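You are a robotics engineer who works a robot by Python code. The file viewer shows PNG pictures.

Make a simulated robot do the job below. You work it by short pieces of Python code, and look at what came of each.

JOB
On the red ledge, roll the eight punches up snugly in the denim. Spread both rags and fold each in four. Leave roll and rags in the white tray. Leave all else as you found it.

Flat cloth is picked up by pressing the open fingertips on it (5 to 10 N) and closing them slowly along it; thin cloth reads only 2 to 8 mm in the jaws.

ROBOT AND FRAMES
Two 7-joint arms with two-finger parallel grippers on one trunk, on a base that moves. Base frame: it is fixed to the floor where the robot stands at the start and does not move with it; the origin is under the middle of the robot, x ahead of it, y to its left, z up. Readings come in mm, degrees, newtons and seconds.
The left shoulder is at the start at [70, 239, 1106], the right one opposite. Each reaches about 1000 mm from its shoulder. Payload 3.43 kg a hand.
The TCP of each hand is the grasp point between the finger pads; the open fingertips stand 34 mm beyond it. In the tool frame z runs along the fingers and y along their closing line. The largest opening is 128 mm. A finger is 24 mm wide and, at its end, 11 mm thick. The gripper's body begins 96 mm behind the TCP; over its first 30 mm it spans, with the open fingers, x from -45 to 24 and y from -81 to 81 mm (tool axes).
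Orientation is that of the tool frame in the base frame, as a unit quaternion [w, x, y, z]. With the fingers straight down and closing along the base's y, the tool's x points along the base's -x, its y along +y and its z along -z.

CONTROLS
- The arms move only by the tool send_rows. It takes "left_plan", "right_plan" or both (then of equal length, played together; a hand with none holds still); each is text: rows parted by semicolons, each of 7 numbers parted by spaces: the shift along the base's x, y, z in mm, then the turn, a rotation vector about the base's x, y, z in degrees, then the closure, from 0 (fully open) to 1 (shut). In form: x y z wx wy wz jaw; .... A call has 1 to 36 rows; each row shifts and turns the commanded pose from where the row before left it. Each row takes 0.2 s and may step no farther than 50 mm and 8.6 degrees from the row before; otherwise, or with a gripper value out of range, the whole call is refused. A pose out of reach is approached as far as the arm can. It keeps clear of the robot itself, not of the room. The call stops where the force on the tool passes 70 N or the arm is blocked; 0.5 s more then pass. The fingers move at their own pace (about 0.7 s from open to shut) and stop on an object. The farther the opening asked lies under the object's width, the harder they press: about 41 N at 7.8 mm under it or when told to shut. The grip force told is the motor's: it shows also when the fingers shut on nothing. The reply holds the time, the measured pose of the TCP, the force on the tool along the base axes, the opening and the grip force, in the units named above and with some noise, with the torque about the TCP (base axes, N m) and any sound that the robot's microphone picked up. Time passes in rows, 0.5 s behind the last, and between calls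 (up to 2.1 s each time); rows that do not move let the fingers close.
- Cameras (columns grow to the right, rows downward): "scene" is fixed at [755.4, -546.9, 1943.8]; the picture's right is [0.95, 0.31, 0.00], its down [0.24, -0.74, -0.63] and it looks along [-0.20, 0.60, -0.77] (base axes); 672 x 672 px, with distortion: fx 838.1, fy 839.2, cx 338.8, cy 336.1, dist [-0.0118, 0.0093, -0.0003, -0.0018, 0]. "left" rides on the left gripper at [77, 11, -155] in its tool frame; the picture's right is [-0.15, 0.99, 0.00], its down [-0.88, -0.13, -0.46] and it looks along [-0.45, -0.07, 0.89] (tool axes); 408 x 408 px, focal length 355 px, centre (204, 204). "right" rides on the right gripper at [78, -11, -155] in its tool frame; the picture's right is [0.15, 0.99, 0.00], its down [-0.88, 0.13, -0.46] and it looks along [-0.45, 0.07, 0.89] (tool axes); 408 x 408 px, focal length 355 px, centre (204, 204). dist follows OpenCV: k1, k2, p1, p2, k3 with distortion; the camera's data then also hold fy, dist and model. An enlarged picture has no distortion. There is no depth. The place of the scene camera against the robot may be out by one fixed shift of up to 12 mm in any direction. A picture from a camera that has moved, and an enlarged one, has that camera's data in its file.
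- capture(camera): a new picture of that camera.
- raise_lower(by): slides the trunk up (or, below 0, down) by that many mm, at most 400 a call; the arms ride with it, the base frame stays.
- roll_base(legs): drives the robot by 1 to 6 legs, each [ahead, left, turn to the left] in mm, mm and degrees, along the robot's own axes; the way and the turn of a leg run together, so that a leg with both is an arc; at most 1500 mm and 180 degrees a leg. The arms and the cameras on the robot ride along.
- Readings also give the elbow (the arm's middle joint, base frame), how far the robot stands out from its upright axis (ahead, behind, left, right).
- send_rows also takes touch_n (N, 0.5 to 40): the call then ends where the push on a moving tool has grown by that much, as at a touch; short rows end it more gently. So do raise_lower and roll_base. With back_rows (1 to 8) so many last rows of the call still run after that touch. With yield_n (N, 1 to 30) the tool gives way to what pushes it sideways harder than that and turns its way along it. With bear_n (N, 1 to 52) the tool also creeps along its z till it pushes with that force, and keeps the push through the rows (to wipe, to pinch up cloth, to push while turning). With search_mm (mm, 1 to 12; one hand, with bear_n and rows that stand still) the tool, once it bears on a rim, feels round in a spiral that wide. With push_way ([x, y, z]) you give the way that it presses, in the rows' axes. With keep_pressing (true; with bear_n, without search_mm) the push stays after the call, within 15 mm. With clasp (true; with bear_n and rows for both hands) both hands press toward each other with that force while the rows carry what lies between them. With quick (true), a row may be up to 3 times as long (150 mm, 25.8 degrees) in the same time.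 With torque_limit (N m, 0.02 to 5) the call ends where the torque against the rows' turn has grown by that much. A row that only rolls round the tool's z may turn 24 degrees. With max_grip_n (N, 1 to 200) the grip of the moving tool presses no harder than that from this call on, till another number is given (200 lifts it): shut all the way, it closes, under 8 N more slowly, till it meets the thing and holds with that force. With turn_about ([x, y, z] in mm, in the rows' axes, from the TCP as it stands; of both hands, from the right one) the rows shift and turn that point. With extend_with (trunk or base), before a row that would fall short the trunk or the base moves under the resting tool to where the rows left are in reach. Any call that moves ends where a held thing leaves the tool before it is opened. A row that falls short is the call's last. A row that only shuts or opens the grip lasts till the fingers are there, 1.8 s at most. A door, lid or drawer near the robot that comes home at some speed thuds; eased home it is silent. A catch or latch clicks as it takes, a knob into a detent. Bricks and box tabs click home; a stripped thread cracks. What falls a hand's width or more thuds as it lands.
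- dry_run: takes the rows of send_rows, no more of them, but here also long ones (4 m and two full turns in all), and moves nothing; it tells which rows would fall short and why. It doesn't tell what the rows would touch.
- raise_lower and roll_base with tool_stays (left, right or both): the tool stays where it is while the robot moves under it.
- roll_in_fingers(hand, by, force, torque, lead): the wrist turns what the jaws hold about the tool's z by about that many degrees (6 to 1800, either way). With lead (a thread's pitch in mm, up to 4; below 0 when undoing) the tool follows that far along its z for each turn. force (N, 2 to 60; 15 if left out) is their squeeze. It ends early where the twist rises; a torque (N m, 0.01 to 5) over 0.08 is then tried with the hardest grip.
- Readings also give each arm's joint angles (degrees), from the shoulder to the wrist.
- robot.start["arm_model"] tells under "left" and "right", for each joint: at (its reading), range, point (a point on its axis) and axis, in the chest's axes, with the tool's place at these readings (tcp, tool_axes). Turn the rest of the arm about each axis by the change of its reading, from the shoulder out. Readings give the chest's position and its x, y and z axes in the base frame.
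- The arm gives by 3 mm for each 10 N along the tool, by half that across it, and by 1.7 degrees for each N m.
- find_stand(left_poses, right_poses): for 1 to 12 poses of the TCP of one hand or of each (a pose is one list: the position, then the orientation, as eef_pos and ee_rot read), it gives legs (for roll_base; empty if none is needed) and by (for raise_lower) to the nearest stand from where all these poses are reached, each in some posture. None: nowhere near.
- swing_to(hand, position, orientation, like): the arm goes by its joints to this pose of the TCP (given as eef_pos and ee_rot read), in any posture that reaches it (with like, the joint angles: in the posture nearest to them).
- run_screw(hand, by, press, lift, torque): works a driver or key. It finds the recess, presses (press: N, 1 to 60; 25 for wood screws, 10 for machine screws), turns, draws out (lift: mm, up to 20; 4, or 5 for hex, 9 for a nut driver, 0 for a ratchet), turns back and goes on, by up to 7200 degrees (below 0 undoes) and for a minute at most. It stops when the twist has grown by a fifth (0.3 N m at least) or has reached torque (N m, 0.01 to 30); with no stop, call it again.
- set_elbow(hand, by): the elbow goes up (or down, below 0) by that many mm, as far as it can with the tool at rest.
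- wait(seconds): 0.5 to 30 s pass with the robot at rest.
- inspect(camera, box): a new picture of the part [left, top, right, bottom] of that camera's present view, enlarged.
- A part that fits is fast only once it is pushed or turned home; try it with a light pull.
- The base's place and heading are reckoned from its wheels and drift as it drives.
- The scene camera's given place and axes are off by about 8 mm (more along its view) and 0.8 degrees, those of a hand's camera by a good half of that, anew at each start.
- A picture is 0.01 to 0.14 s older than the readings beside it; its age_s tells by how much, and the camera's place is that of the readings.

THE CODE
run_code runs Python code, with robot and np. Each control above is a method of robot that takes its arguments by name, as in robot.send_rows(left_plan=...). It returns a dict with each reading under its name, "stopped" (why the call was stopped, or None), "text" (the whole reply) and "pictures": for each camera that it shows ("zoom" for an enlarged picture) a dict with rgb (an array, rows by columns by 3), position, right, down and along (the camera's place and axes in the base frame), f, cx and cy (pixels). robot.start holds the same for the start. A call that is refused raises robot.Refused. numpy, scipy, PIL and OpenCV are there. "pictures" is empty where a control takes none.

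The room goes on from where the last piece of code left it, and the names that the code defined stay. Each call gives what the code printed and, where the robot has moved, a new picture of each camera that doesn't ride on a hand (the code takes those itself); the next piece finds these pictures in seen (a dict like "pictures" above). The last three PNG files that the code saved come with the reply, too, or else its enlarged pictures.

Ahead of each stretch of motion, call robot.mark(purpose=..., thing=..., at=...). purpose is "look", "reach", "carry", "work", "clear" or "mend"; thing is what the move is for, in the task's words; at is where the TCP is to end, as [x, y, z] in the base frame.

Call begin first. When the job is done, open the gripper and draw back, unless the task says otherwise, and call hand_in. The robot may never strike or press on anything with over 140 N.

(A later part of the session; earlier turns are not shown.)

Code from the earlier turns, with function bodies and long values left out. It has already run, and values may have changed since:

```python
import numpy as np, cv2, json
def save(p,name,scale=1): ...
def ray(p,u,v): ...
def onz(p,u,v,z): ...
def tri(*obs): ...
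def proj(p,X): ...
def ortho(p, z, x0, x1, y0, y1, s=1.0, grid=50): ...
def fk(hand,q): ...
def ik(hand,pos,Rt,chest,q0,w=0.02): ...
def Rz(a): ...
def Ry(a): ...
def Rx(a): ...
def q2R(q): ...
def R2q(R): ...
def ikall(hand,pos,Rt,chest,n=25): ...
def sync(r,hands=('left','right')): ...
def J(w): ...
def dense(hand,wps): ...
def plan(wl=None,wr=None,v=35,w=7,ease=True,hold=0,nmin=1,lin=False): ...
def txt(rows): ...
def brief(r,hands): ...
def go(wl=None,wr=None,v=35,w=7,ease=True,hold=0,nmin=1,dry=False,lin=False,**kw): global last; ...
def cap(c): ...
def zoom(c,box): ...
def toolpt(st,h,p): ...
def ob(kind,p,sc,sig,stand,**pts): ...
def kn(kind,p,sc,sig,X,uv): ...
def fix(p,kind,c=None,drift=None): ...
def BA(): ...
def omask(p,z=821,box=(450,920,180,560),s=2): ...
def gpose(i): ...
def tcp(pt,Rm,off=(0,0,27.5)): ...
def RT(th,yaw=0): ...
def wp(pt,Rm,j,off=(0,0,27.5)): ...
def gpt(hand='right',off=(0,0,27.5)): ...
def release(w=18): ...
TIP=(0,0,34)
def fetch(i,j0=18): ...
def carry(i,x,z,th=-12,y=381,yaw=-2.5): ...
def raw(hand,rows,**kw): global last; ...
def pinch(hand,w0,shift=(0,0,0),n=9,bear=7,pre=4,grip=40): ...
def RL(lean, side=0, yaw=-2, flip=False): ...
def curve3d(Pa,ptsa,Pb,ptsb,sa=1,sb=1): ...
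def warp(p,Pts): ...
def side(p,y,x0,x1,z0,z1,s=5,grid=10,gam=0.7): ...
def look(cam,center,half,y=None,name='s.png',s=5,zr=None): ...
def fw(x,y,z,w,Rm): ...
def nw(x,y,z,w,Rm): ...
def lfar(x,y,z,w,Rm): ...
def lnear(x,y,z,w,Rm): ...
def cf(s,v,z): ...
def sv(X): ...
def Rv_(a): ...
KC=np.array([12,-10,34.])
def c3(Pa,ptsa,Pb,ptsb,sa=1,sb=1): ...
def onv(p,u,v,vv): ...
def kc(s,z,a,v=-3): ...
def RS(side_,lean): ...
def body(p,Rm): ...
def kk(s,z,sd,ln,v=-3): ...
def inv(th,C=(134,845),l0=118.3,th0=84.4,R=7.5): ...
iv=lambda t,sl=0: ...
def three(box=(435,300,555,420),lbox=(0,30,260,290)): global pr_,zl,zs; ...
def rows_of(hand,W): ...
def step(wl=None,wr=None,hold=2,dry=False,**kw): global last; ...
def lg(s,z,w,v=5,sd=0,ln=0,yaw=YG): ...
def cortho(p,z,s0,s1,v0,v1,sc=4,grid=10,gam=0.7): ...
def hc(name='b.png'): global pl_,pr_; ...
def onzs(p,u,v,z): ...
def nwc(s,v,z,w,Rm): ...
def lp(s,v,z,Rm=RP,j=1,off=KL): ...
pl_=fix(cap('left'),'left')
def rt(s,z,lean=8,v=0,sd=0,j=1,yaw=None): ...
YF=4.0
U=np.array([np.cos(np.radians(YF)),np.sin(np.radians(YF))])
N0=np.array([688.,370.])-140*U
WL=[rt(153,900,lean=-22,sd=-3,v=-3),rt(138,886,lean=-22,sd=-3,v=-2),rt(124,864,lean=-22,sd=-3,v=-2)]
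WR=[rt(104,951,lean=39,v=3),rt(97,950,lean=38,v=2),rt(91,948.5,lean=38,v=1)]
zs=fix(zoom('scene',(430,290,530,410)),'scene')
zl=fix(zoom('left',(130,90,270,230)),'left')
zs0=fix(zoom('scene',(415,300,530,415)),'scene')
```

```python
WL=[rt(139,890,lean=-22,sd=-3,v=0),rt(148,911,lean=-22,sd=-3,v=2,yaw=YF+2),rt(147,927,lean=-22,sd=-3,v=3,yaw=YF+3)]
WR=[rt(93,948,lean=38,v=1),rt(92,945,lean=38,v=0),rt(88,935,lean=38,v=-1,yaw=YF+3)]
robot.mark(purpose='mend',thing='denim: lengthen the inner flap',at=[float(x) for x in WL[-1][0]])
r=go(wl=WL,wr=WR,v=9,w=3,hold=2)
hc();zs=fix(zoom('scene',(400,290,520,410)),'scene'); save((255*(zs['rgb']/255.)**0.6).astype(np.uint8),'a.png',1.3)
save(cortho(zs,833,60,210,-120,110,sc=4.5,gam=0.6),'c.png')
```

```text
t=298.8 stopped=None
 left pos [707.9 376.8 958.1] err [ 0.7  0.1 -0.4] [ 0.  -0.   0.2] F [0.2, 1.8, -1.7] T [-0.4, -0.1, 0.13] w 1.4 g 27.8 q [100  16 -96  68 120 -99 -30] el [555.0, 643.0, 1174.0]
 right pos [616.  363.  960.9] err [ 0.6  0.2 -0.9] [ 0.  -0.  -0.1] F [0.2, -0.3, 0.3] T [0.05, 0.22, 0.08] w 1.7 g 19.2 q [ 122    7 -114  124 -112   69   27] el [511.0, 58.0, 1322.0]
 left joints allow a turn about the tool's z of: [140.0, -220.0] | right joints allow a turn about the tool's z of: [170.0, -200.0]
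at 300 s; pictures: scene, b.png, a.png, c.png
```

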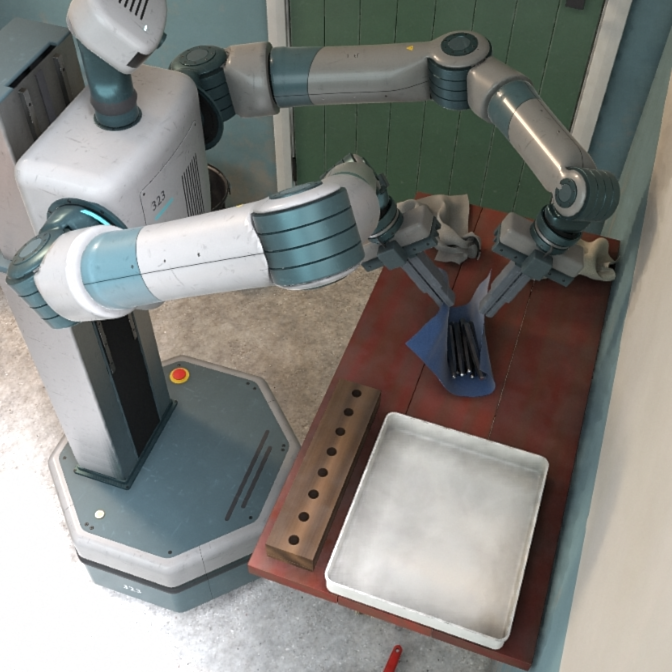

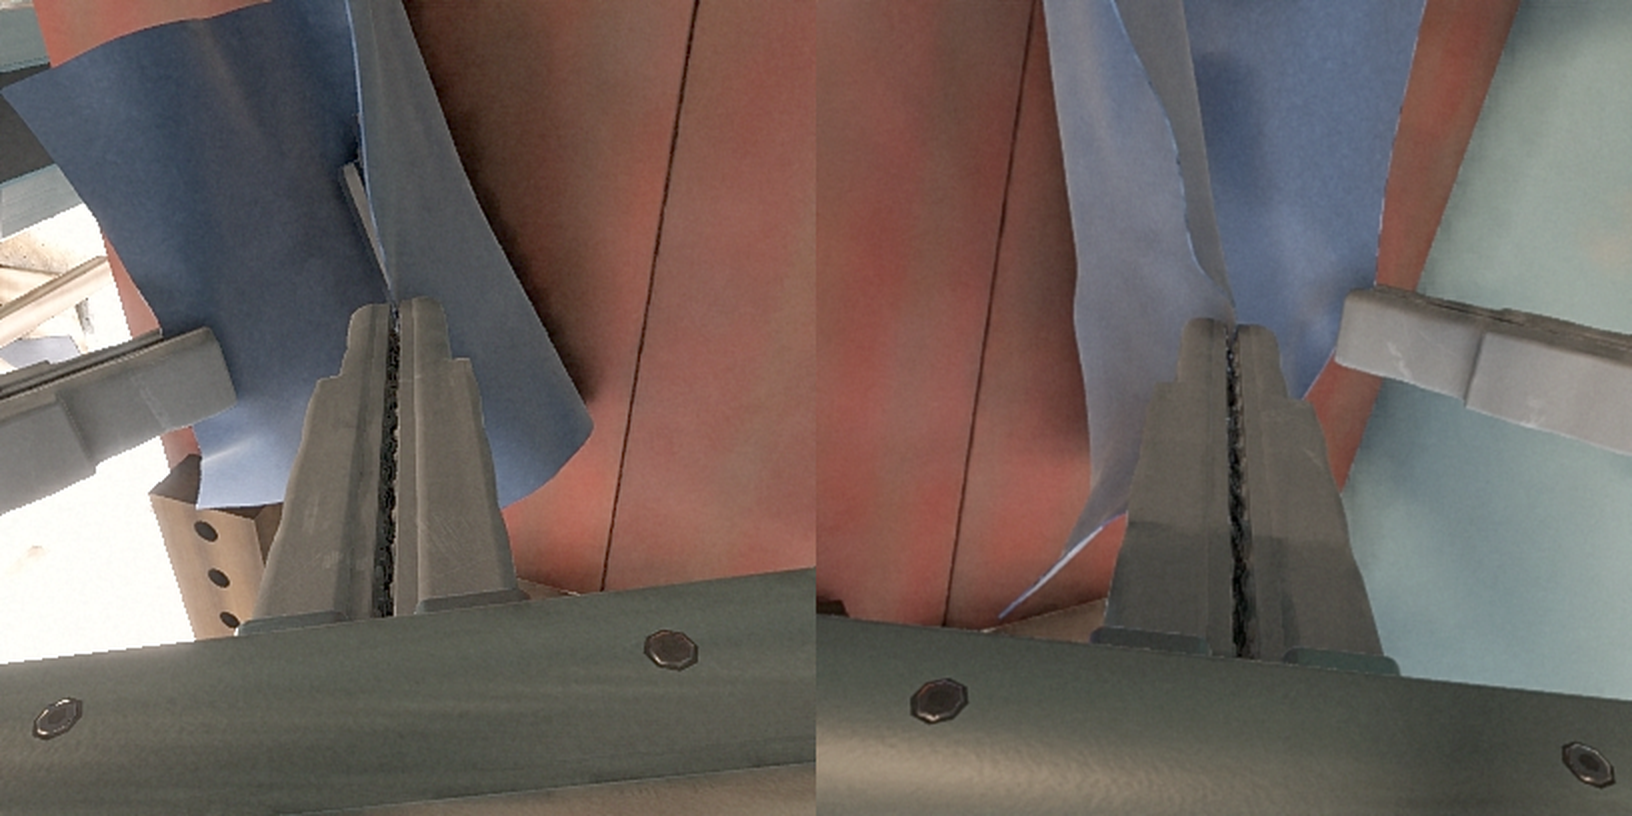

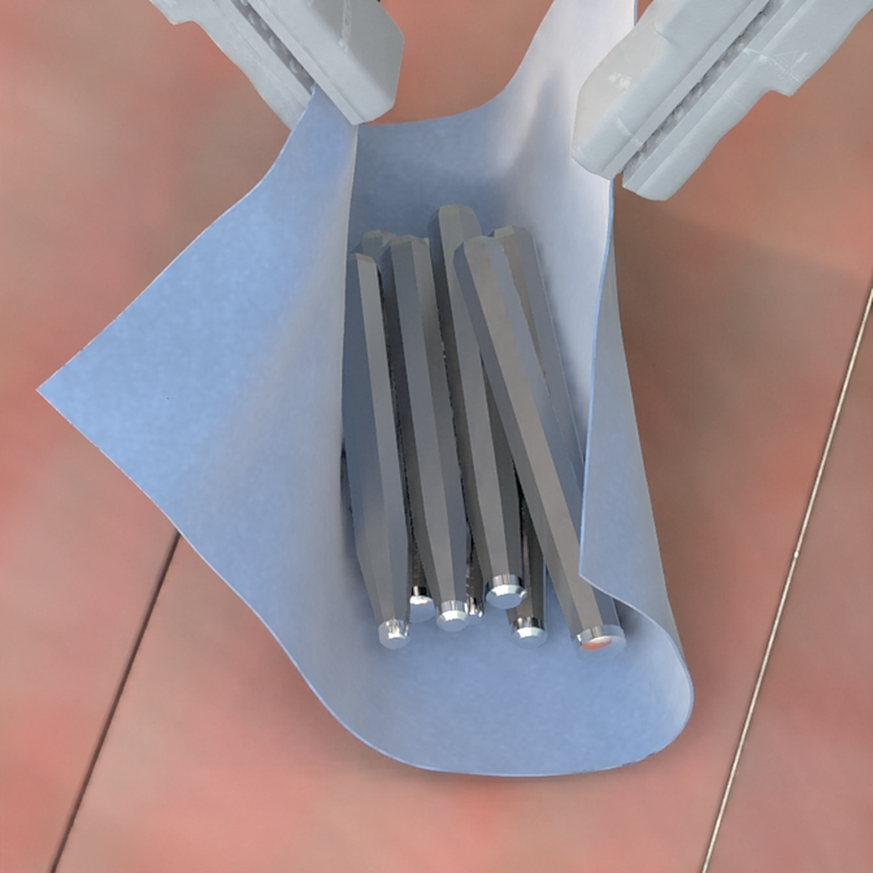

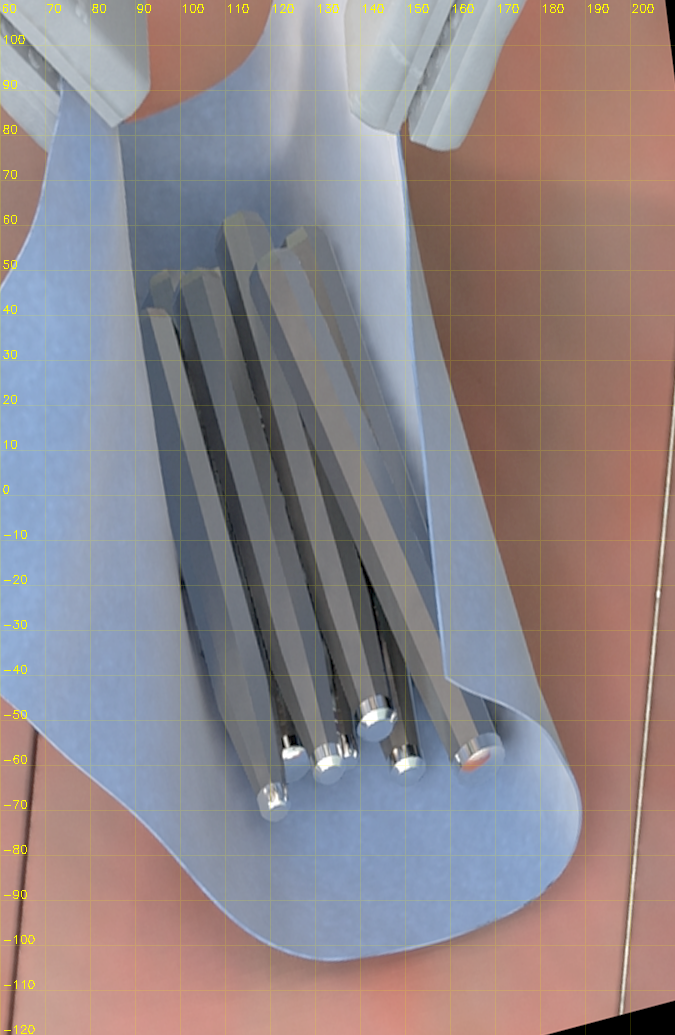

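```python
c0=cf(125,0,0)[:2]
YF=19.0
U=np.array([np.cos(np.radians(YF)),np.sin(np.radians(YF))]);V=np.array([-U[1],U[0]]);N0=c0-125*U
print(N0,sv(gpt('left',TIP)),sv(gpt('right',TIP)))
WL=[rt(131,912,lean=-22,sd=-3,v=-3,yaw=YF-8),rt(117,888,lean=-22,sd=-3,v=-3,yaw=YF-5),rt(108,860,lean=-22,sd=-3,v=-3,yaw=YF-2)]
WR=[rt(85,937,lean=38,v=8,yaw=YF-8),rt(80,938,lean=38,v=7,yaw=YF-5),rt(76,938,lean=38,v=6,yaw=YF-2)]
print(body(WL[-1][0],WL[-1][1]));print(body(WR[-1][0],WR[-1][1]))
print(body(WL[0][0],WL[0][1]));print(body(WR[0][0],WR[0][1]))
go(wl=WL,wr=WR,dry=True)
robot.mark(purpose='work',thing='denim: lay its short end over the punches',at=[float(x) for x in WL[-1][0]])
r=go(wl=WL,wr=WR,v=11,w=3,hold=2)
hc();zs=fix(zoom('scene',(405,290,525,410)),'scene'); save((255*(zs['rgb']/255.)**0.6).astype(np.uint8),'a.png',1.3)
save(cortho(zs,833,60,210,-120,110,sc=4.5,gam=0.6),'c.png')
```

```text
[554.8 328.3] [147.   -2.8 927. ] [ 89.    8.6 935. ]
{'cam': array([ 192.,   80., 1027.]), 'b1': array([  83.,   30., 1009.]), 'b2': array([233.,  21., 949.]), 'b3': array([  80.,  -39., 1013.]), 'b4': array([230., -48., 952.]), 'tipup': array([ 98., -14., 864.]), 'wrist': array([ 215.,    7., 1123.])}
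{'cam': array([ -29.,   87., 1094.]), 'b1': array([-67.,  35., 991.]), 'b2': array([  61.,   31., 1090.]), 'b3': array([-69., -34., 991.]), 'b4': array([  58.,  -38., 1090.]), 'tipup': array([ 68.,  -6., 932.]), 'wrist': array([ -99.,   12., 1162.])}
{'cam': array([ 223.,   71., 1079.]), 'b1': array([ 109.,   32., 1061.]), 'b2': array([ 258.,    8., 1001.]), 'b3': array([ 100.,  -36., 1065.]), 'b4': array([ 248.,  -60., 1004.]), 'tipup': array([120., -13., 916.]), 'wrist': array([ 238.,   -4., 1175.])}
{'cam': array([ -11.,   99., 1093.]), 'b1': array([-54.,  52., 990.]), 'b2': array([  72.,   34., 1089.]), 'b3': array([-64., -17., 990.]), 'b4': array([  63.,  -34., 1089.]), 'tipup': array([ 76.,  -3., 931.]), 'wrist': array([ -88.,   32., 1161.])}
4 rows: every row is in reach
t=302.3 stopped=None
 left pos [670.6 365.6 892.3] err [ 1.  -0.3  0.8] [-0.1  0.2 -0.1] F [0.1, 1.8, 1.3] T [-0.3, -0.09, 0.12] w 1.4 g 27.0 q [ 96  20 -98  81 118 -87 -16] el [551.0, 676.0, 1142.0]
 right pos [605.  353.4 963.7] err [ 0.3  0.8 -1.1] [ 0.  -0.1  0.2] F [0.9, -0.6, -1.2] T [0.13, 0.22, 0.13] w 1.7 g 18.6 q [ 122   12 -115  129 -116   65   20] el [508.0, 21.0, 1320.0]
 left joints allow a turn about the tool's z of: [160.0, -210.0] | right joints allow a turn about the tool's z of: [180.0, -230.0]
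at 302 s; pictures: scene, b.png, a.png, c.png
```

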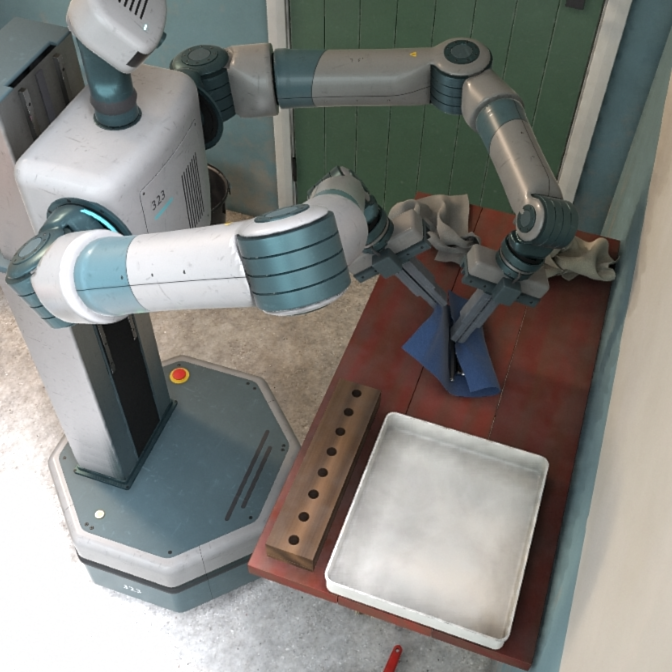

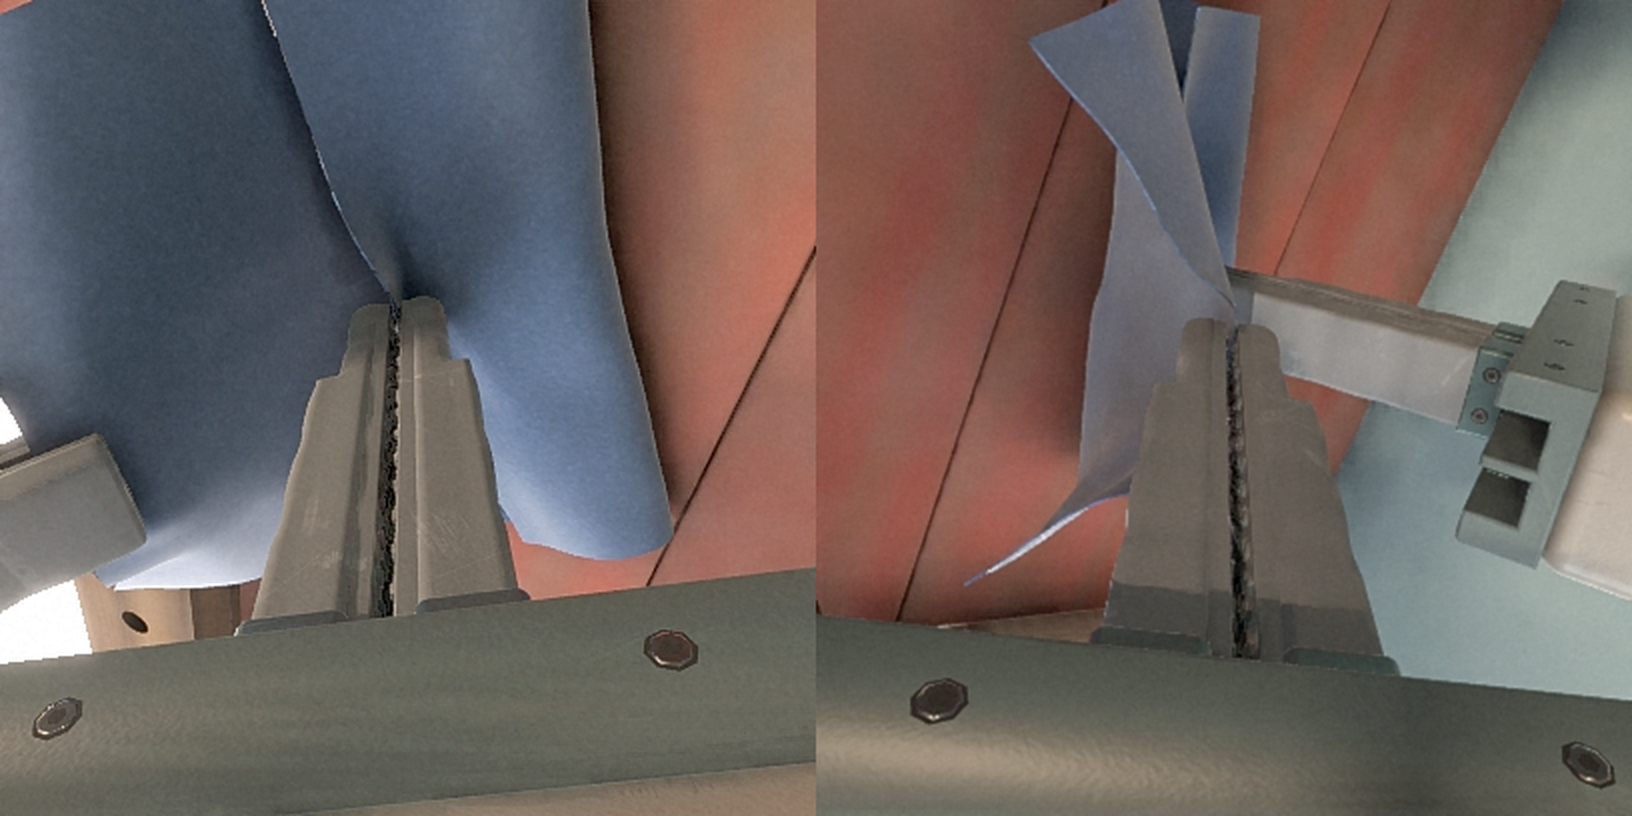

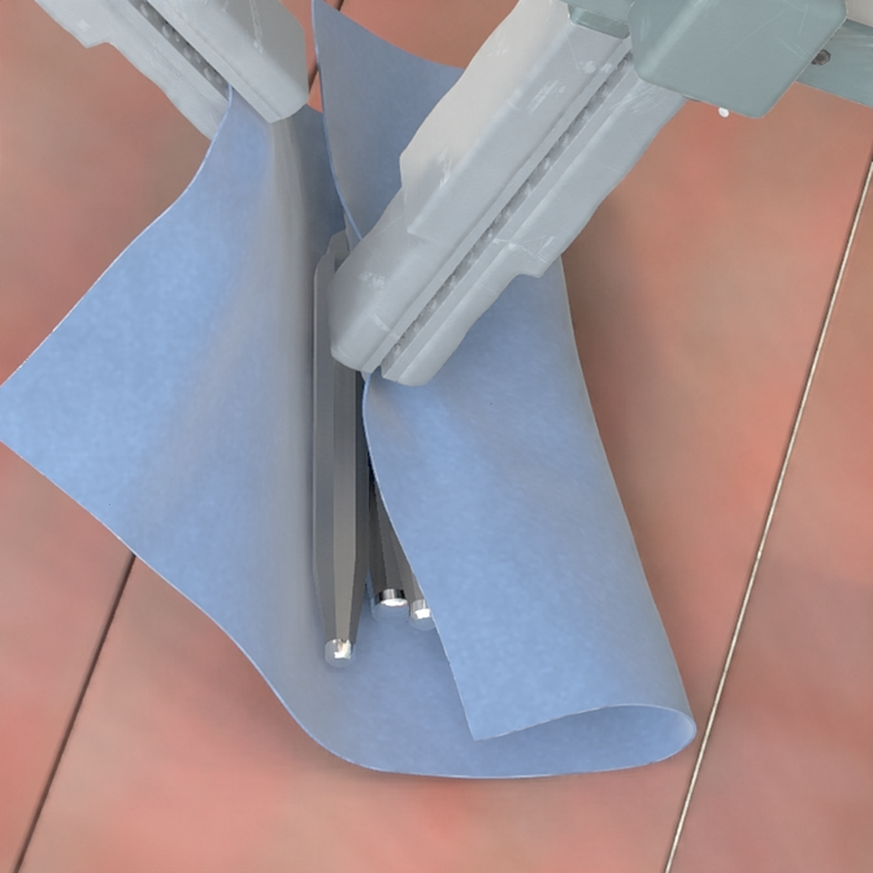

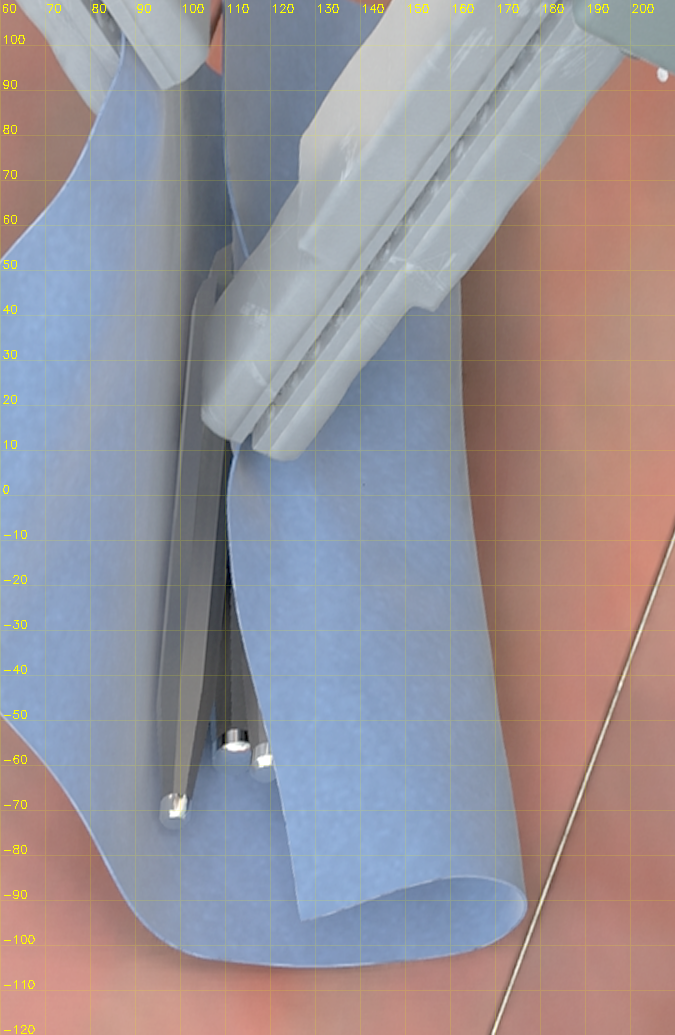

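```python
def RS(side_,lean): return Rv_(lean)@RL(0,side_,yaw=YF-3)
WL=[rt(111,860,lean=-22,sd=-3,v=-3,yaw=YF-2,j=J(9)),rt(114,863,lean=-22,sd=-3,v=-3,yaw=YF-2,j=J(16)),rt(124,884,lean=-21,sd=-7,v=0,yaw=YF-2,j=J(16)),
    wp(cf(160,0,886),RS(-28,-10),J(8),TIP),kk(180,858,-48,0,v=-8),kk(174,828,-56,6,v=-10)]
print(body(WL[-1][0],WL[-1][1]))
go(wl=WL,dry=True)
robot.mark(purpose='work',thing='denim: back the punches while the tail is wrapped',at=[float(x) for x in WL[-1][0]])
r=go(wl=WL,v=[3,4,16,25,22,16],w=7,hold=1)
print('right F',r['right_force'])
three(box=(405,290,525,410),lbox=(0,30,280,310))
save(cortho(zs,833,60,210,-120,110,sc=4.5,gam=0.6),'c.png')
```

```text
{'cam': array([199., 182., 883.]), 'b1': array([103., 108., 884.]), 'b2': array([264., 100., 901.]), 'b3': array([ 95.,  70., 940.]), 'b4': array([256.,  61., 957.]), 'tipup': array([171., -23., 848.]), 'wrist': array([178., 218., 998.])}
11 rows: every row is in reach
t=305.7 stopped=None
 left pos [724.3 398.6 858.2] err [0.9 0.8 0.2] [-0.3  0.2 -0.1] F [2.0, 0.1, -2.5] T [-0.37, 0.03, -0.27] w 0.0 g 31.7 q [ 76  47 -87 104  99 -31 -32] el [447.0, 847.0, 1028.0]
 left joints allow a turn about the tool's z of: [140.0, -250.0]
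right F [0.1, -0.6, -0.8]
at 306 s; pictures: scene, a.png, b.png, c.png
```

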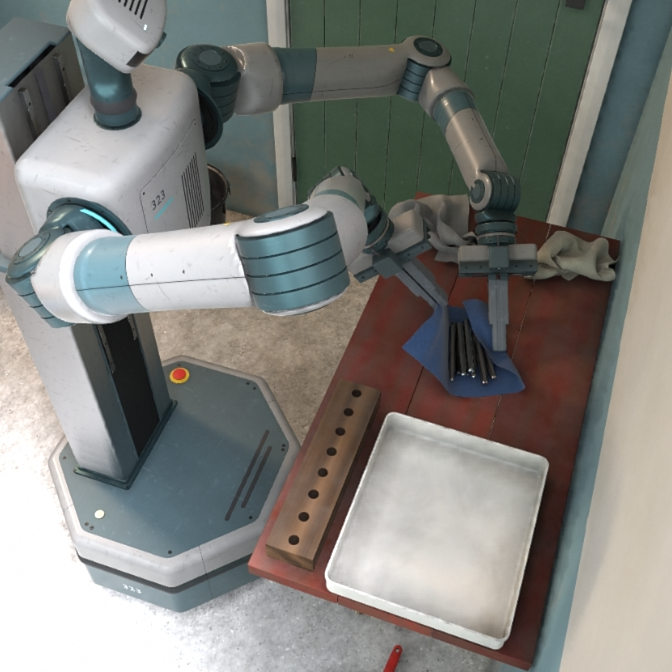

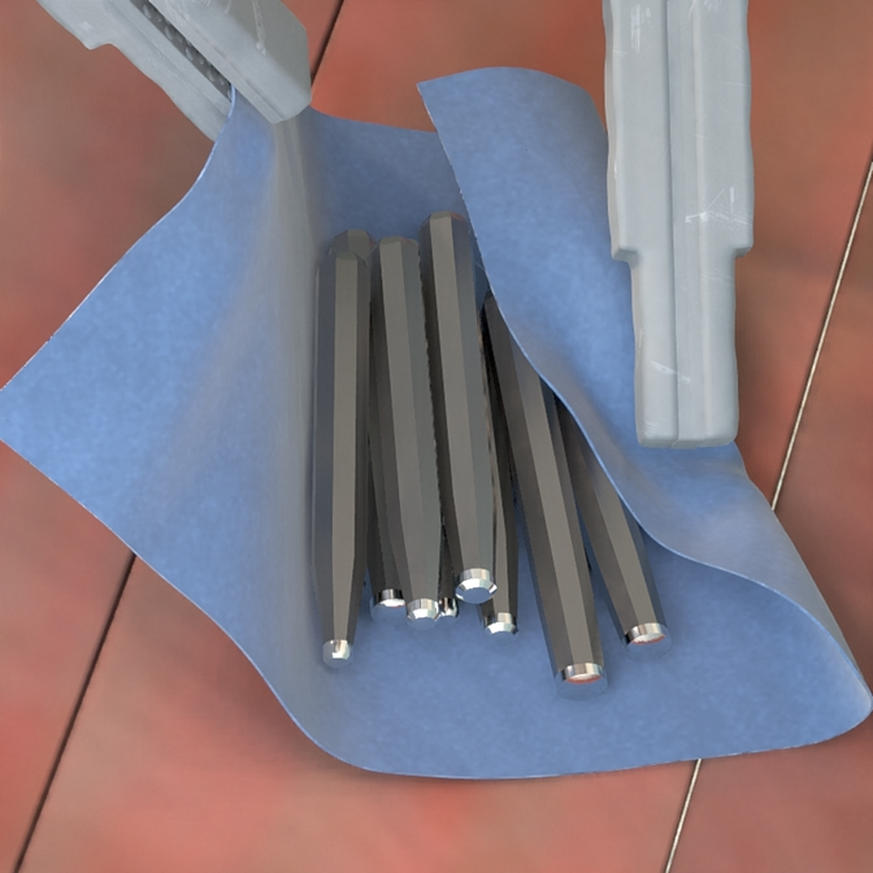

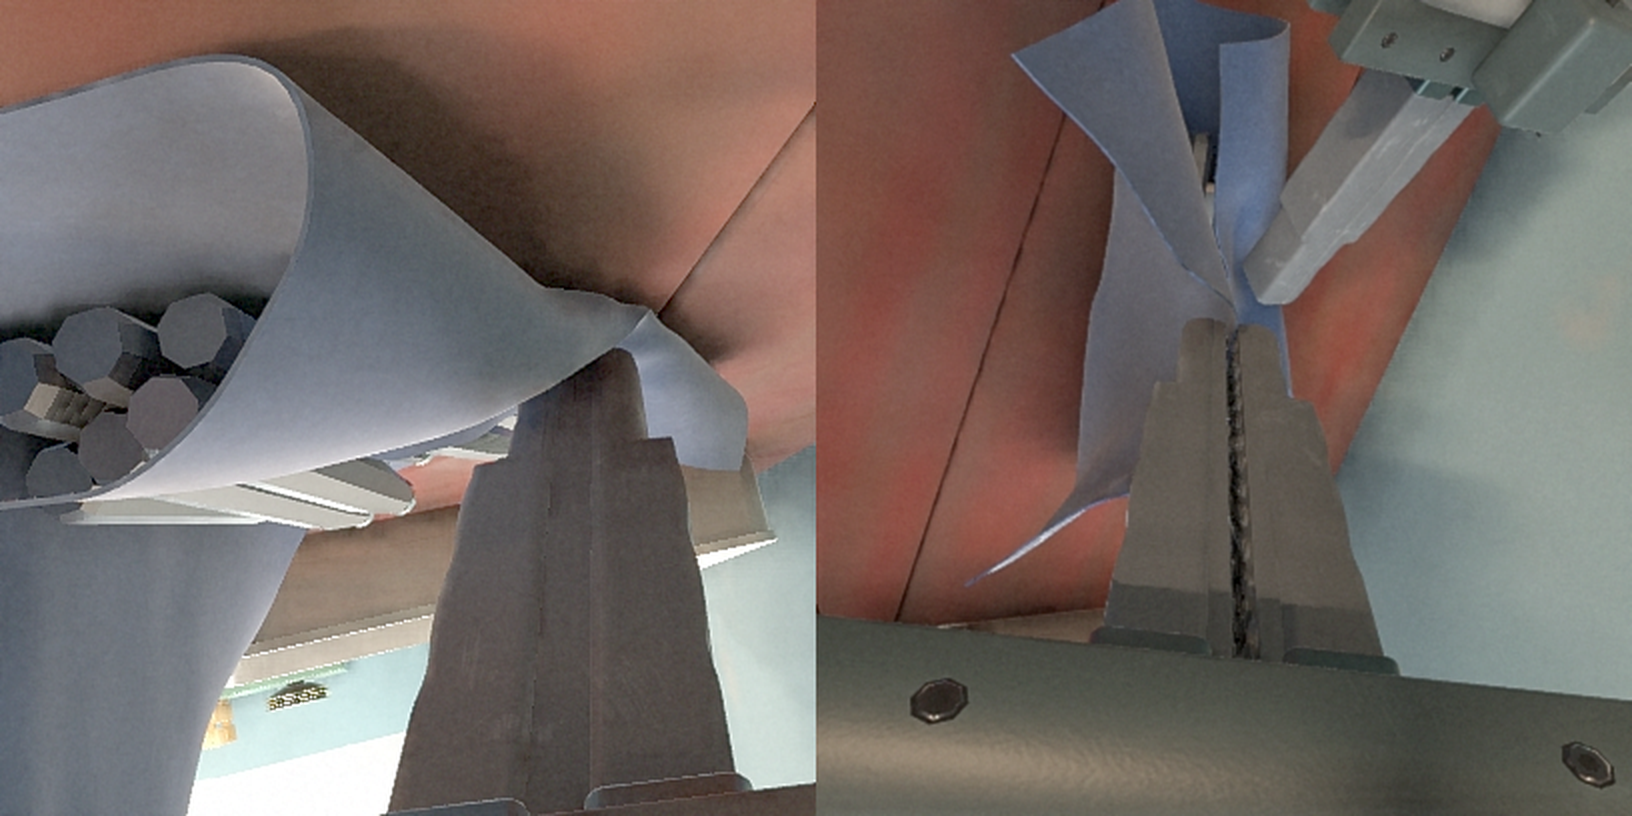

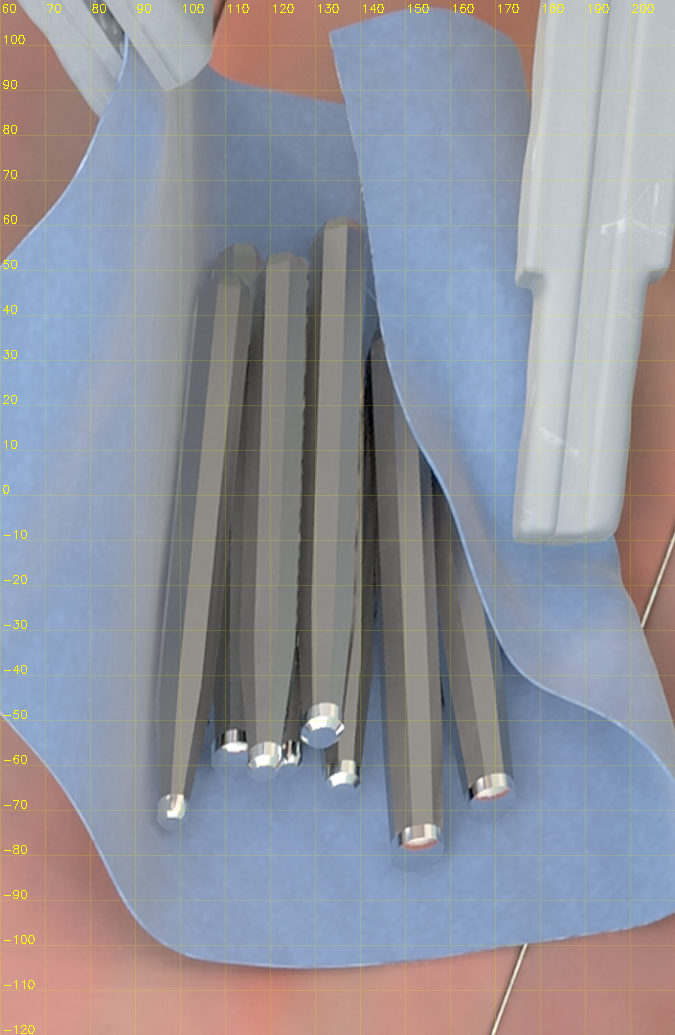

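```python
WL=[kk(169.5,830,-56,6,v=-10),kk(165,833.5,-56,6,v=-10),kk(158,835,-56,5,v=-10),kk(151,837.5,-56,4,v=-10),kk(143,839,-56,3,v=-10),kk(138,842.5,-56,2,v=-9),kk(133,845,-56,1,v=-9),kk(125,845,-56,0,v=-8)]
robot.mark(purpose='mend',thing='denim: stroke the flap back over the punches',at=[float(x) for x in WL[-1][0]])
r=go(wl=WL,v=6,w=3,hold=2,touch_n=9)
print('right F',r['right_force'],sv(toolpt(r,'left',KC)))
three(box=(405,290,525,410),lbox=(0,30,280,310))
save(cortho(zs,833,60,220,-120,110,sc=4.5,gam=0.6),'c.png')
```

```text
t=308.7 stopped=None
 left pos [680.1 385.  874.9] err [0.8 0.2 0.9] [-0.2  0.1 -0.2] F [2.3, 0.7, -0.1] T [-0.47, 0.1, -0.34] w 0.0 g 31.8 q [ 78  48 -88 111  98 -32 -22] el [440.0, 856.0, 1040.0]
 left joints allow a turn about the tool's z of: [150.0, -250.0]
right F [0.1, -0.8, -0.8] [125.6  -8.1 846. ]
at 309 s; pictures: scene, a.png, b.png, c.png
```

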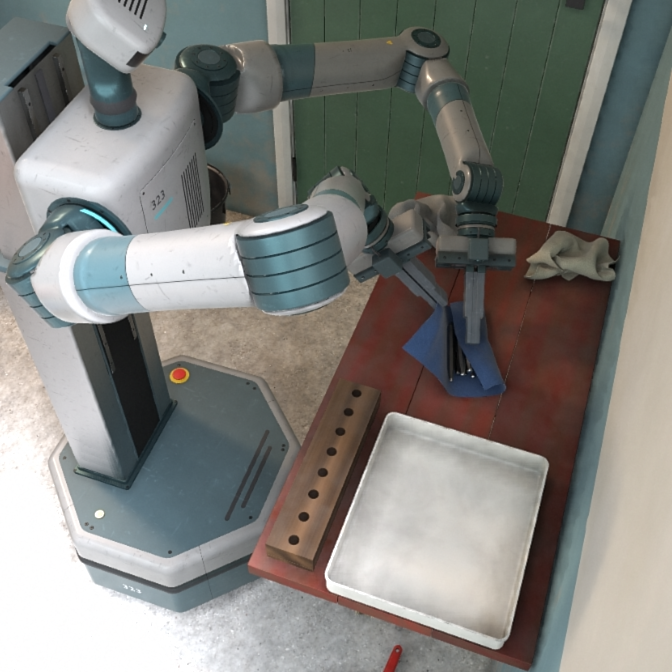

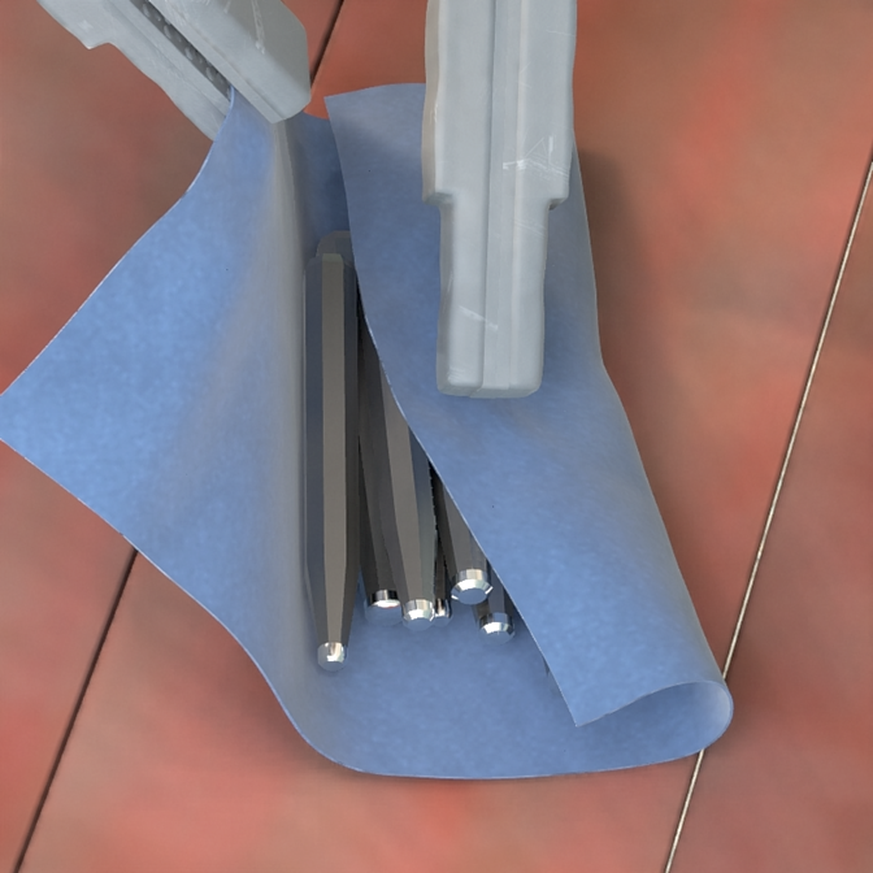

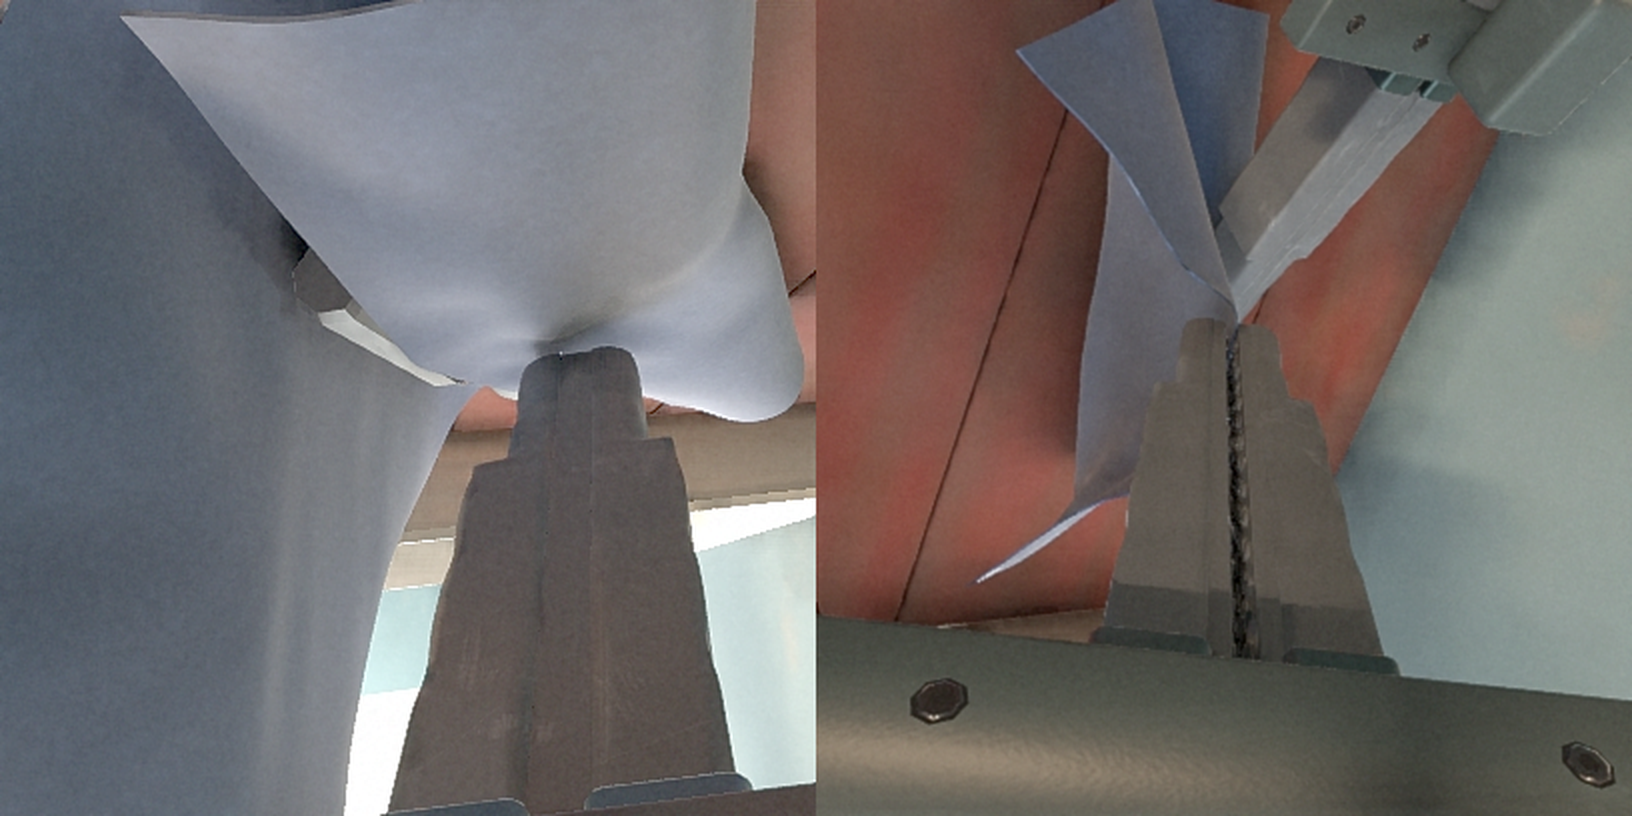

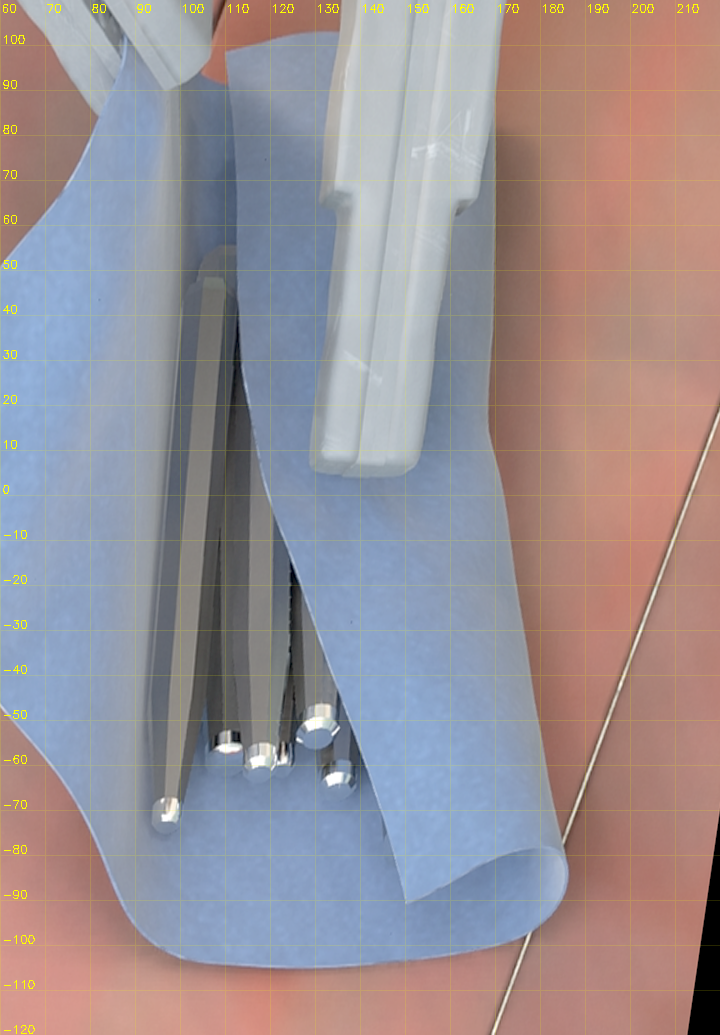

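```python
def k2(sn,zn,sf,zf,sd=-56,v=-8):
    w=float(np.hypot(sf-sn,zf-zn));ln=np.degrees(np.arctan2(zf-zn,sf-sn))
    return wp(cf(sn,v,zn),RS(sd,ln),J(w),(12,-w/2,34))
WL=[k2(134,845.3,150,845.3),k2(132,845.3,170,844),k2(130,845.3,181,838),k2(128,845.3,180,827.5),k2(126,845.3,172,827),k2(124,845.3,165,827)]
for w_ in (WL[3],WL[-1]): print(body(w_[0],w_[1]))
go(wl=WL,dry=True)
robot.mark(purpose='work',thing='punches: press them together under the flap',at=[float(x) for x in WL[-1][0]])
r=go(wl=WL,v=[7,8,7,6,3,3],w=4,hold=2)
print('right F',r['right_force'])
three(box=(405,290,525,410),lbox=(0,30,320,350))
save(cortho(zs,833,60,220,-120,110,sc=4.5,gam=0.6),'c.png')
```

```text
{'cam': array([191., 183., 879.]), 'b1': array([103., 109., 920.]), 'b2': array([256., 101., 868.]), 'b3': array([120.,  71., 975.]), 'b4': array([273.,  62., 922.]), 'tipup': array([150., -22., 859.]), 'wrist': array([220., 219., 992.])}
{'cam': array([185., 183., 875.]), 'b1': array([102., 109., 924.]), 'b2': array([249., 101., 858.]), 'b3': array([123.,  71., 977.]), 'b4': array([271.,  62., 911.]), 'tipup': array([143., -22., 859.]), 'wrist': array([224., 219., 985.])}
6 rows: every row is in reach
t=311.4 stopped=None
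 left pos [700.6 391.5 862.7] err [1.  0.4 0.5] [-0.2 -0.3  0. ] F [3.8, 1.5, -1.1] T [-0.37, 0.04, -0.23] w 43.5 g 0.9 q [ 71  44 -80  95 126 -45 -34] el [452.0, 833.0, 1004.0]
 left joints allow a turn about the tool's z of: [150.0, -230.0]
right F [-0.1, -0.7, -0.5]
at 312 s; pictures: scene, a.png, b.png, c.png
```

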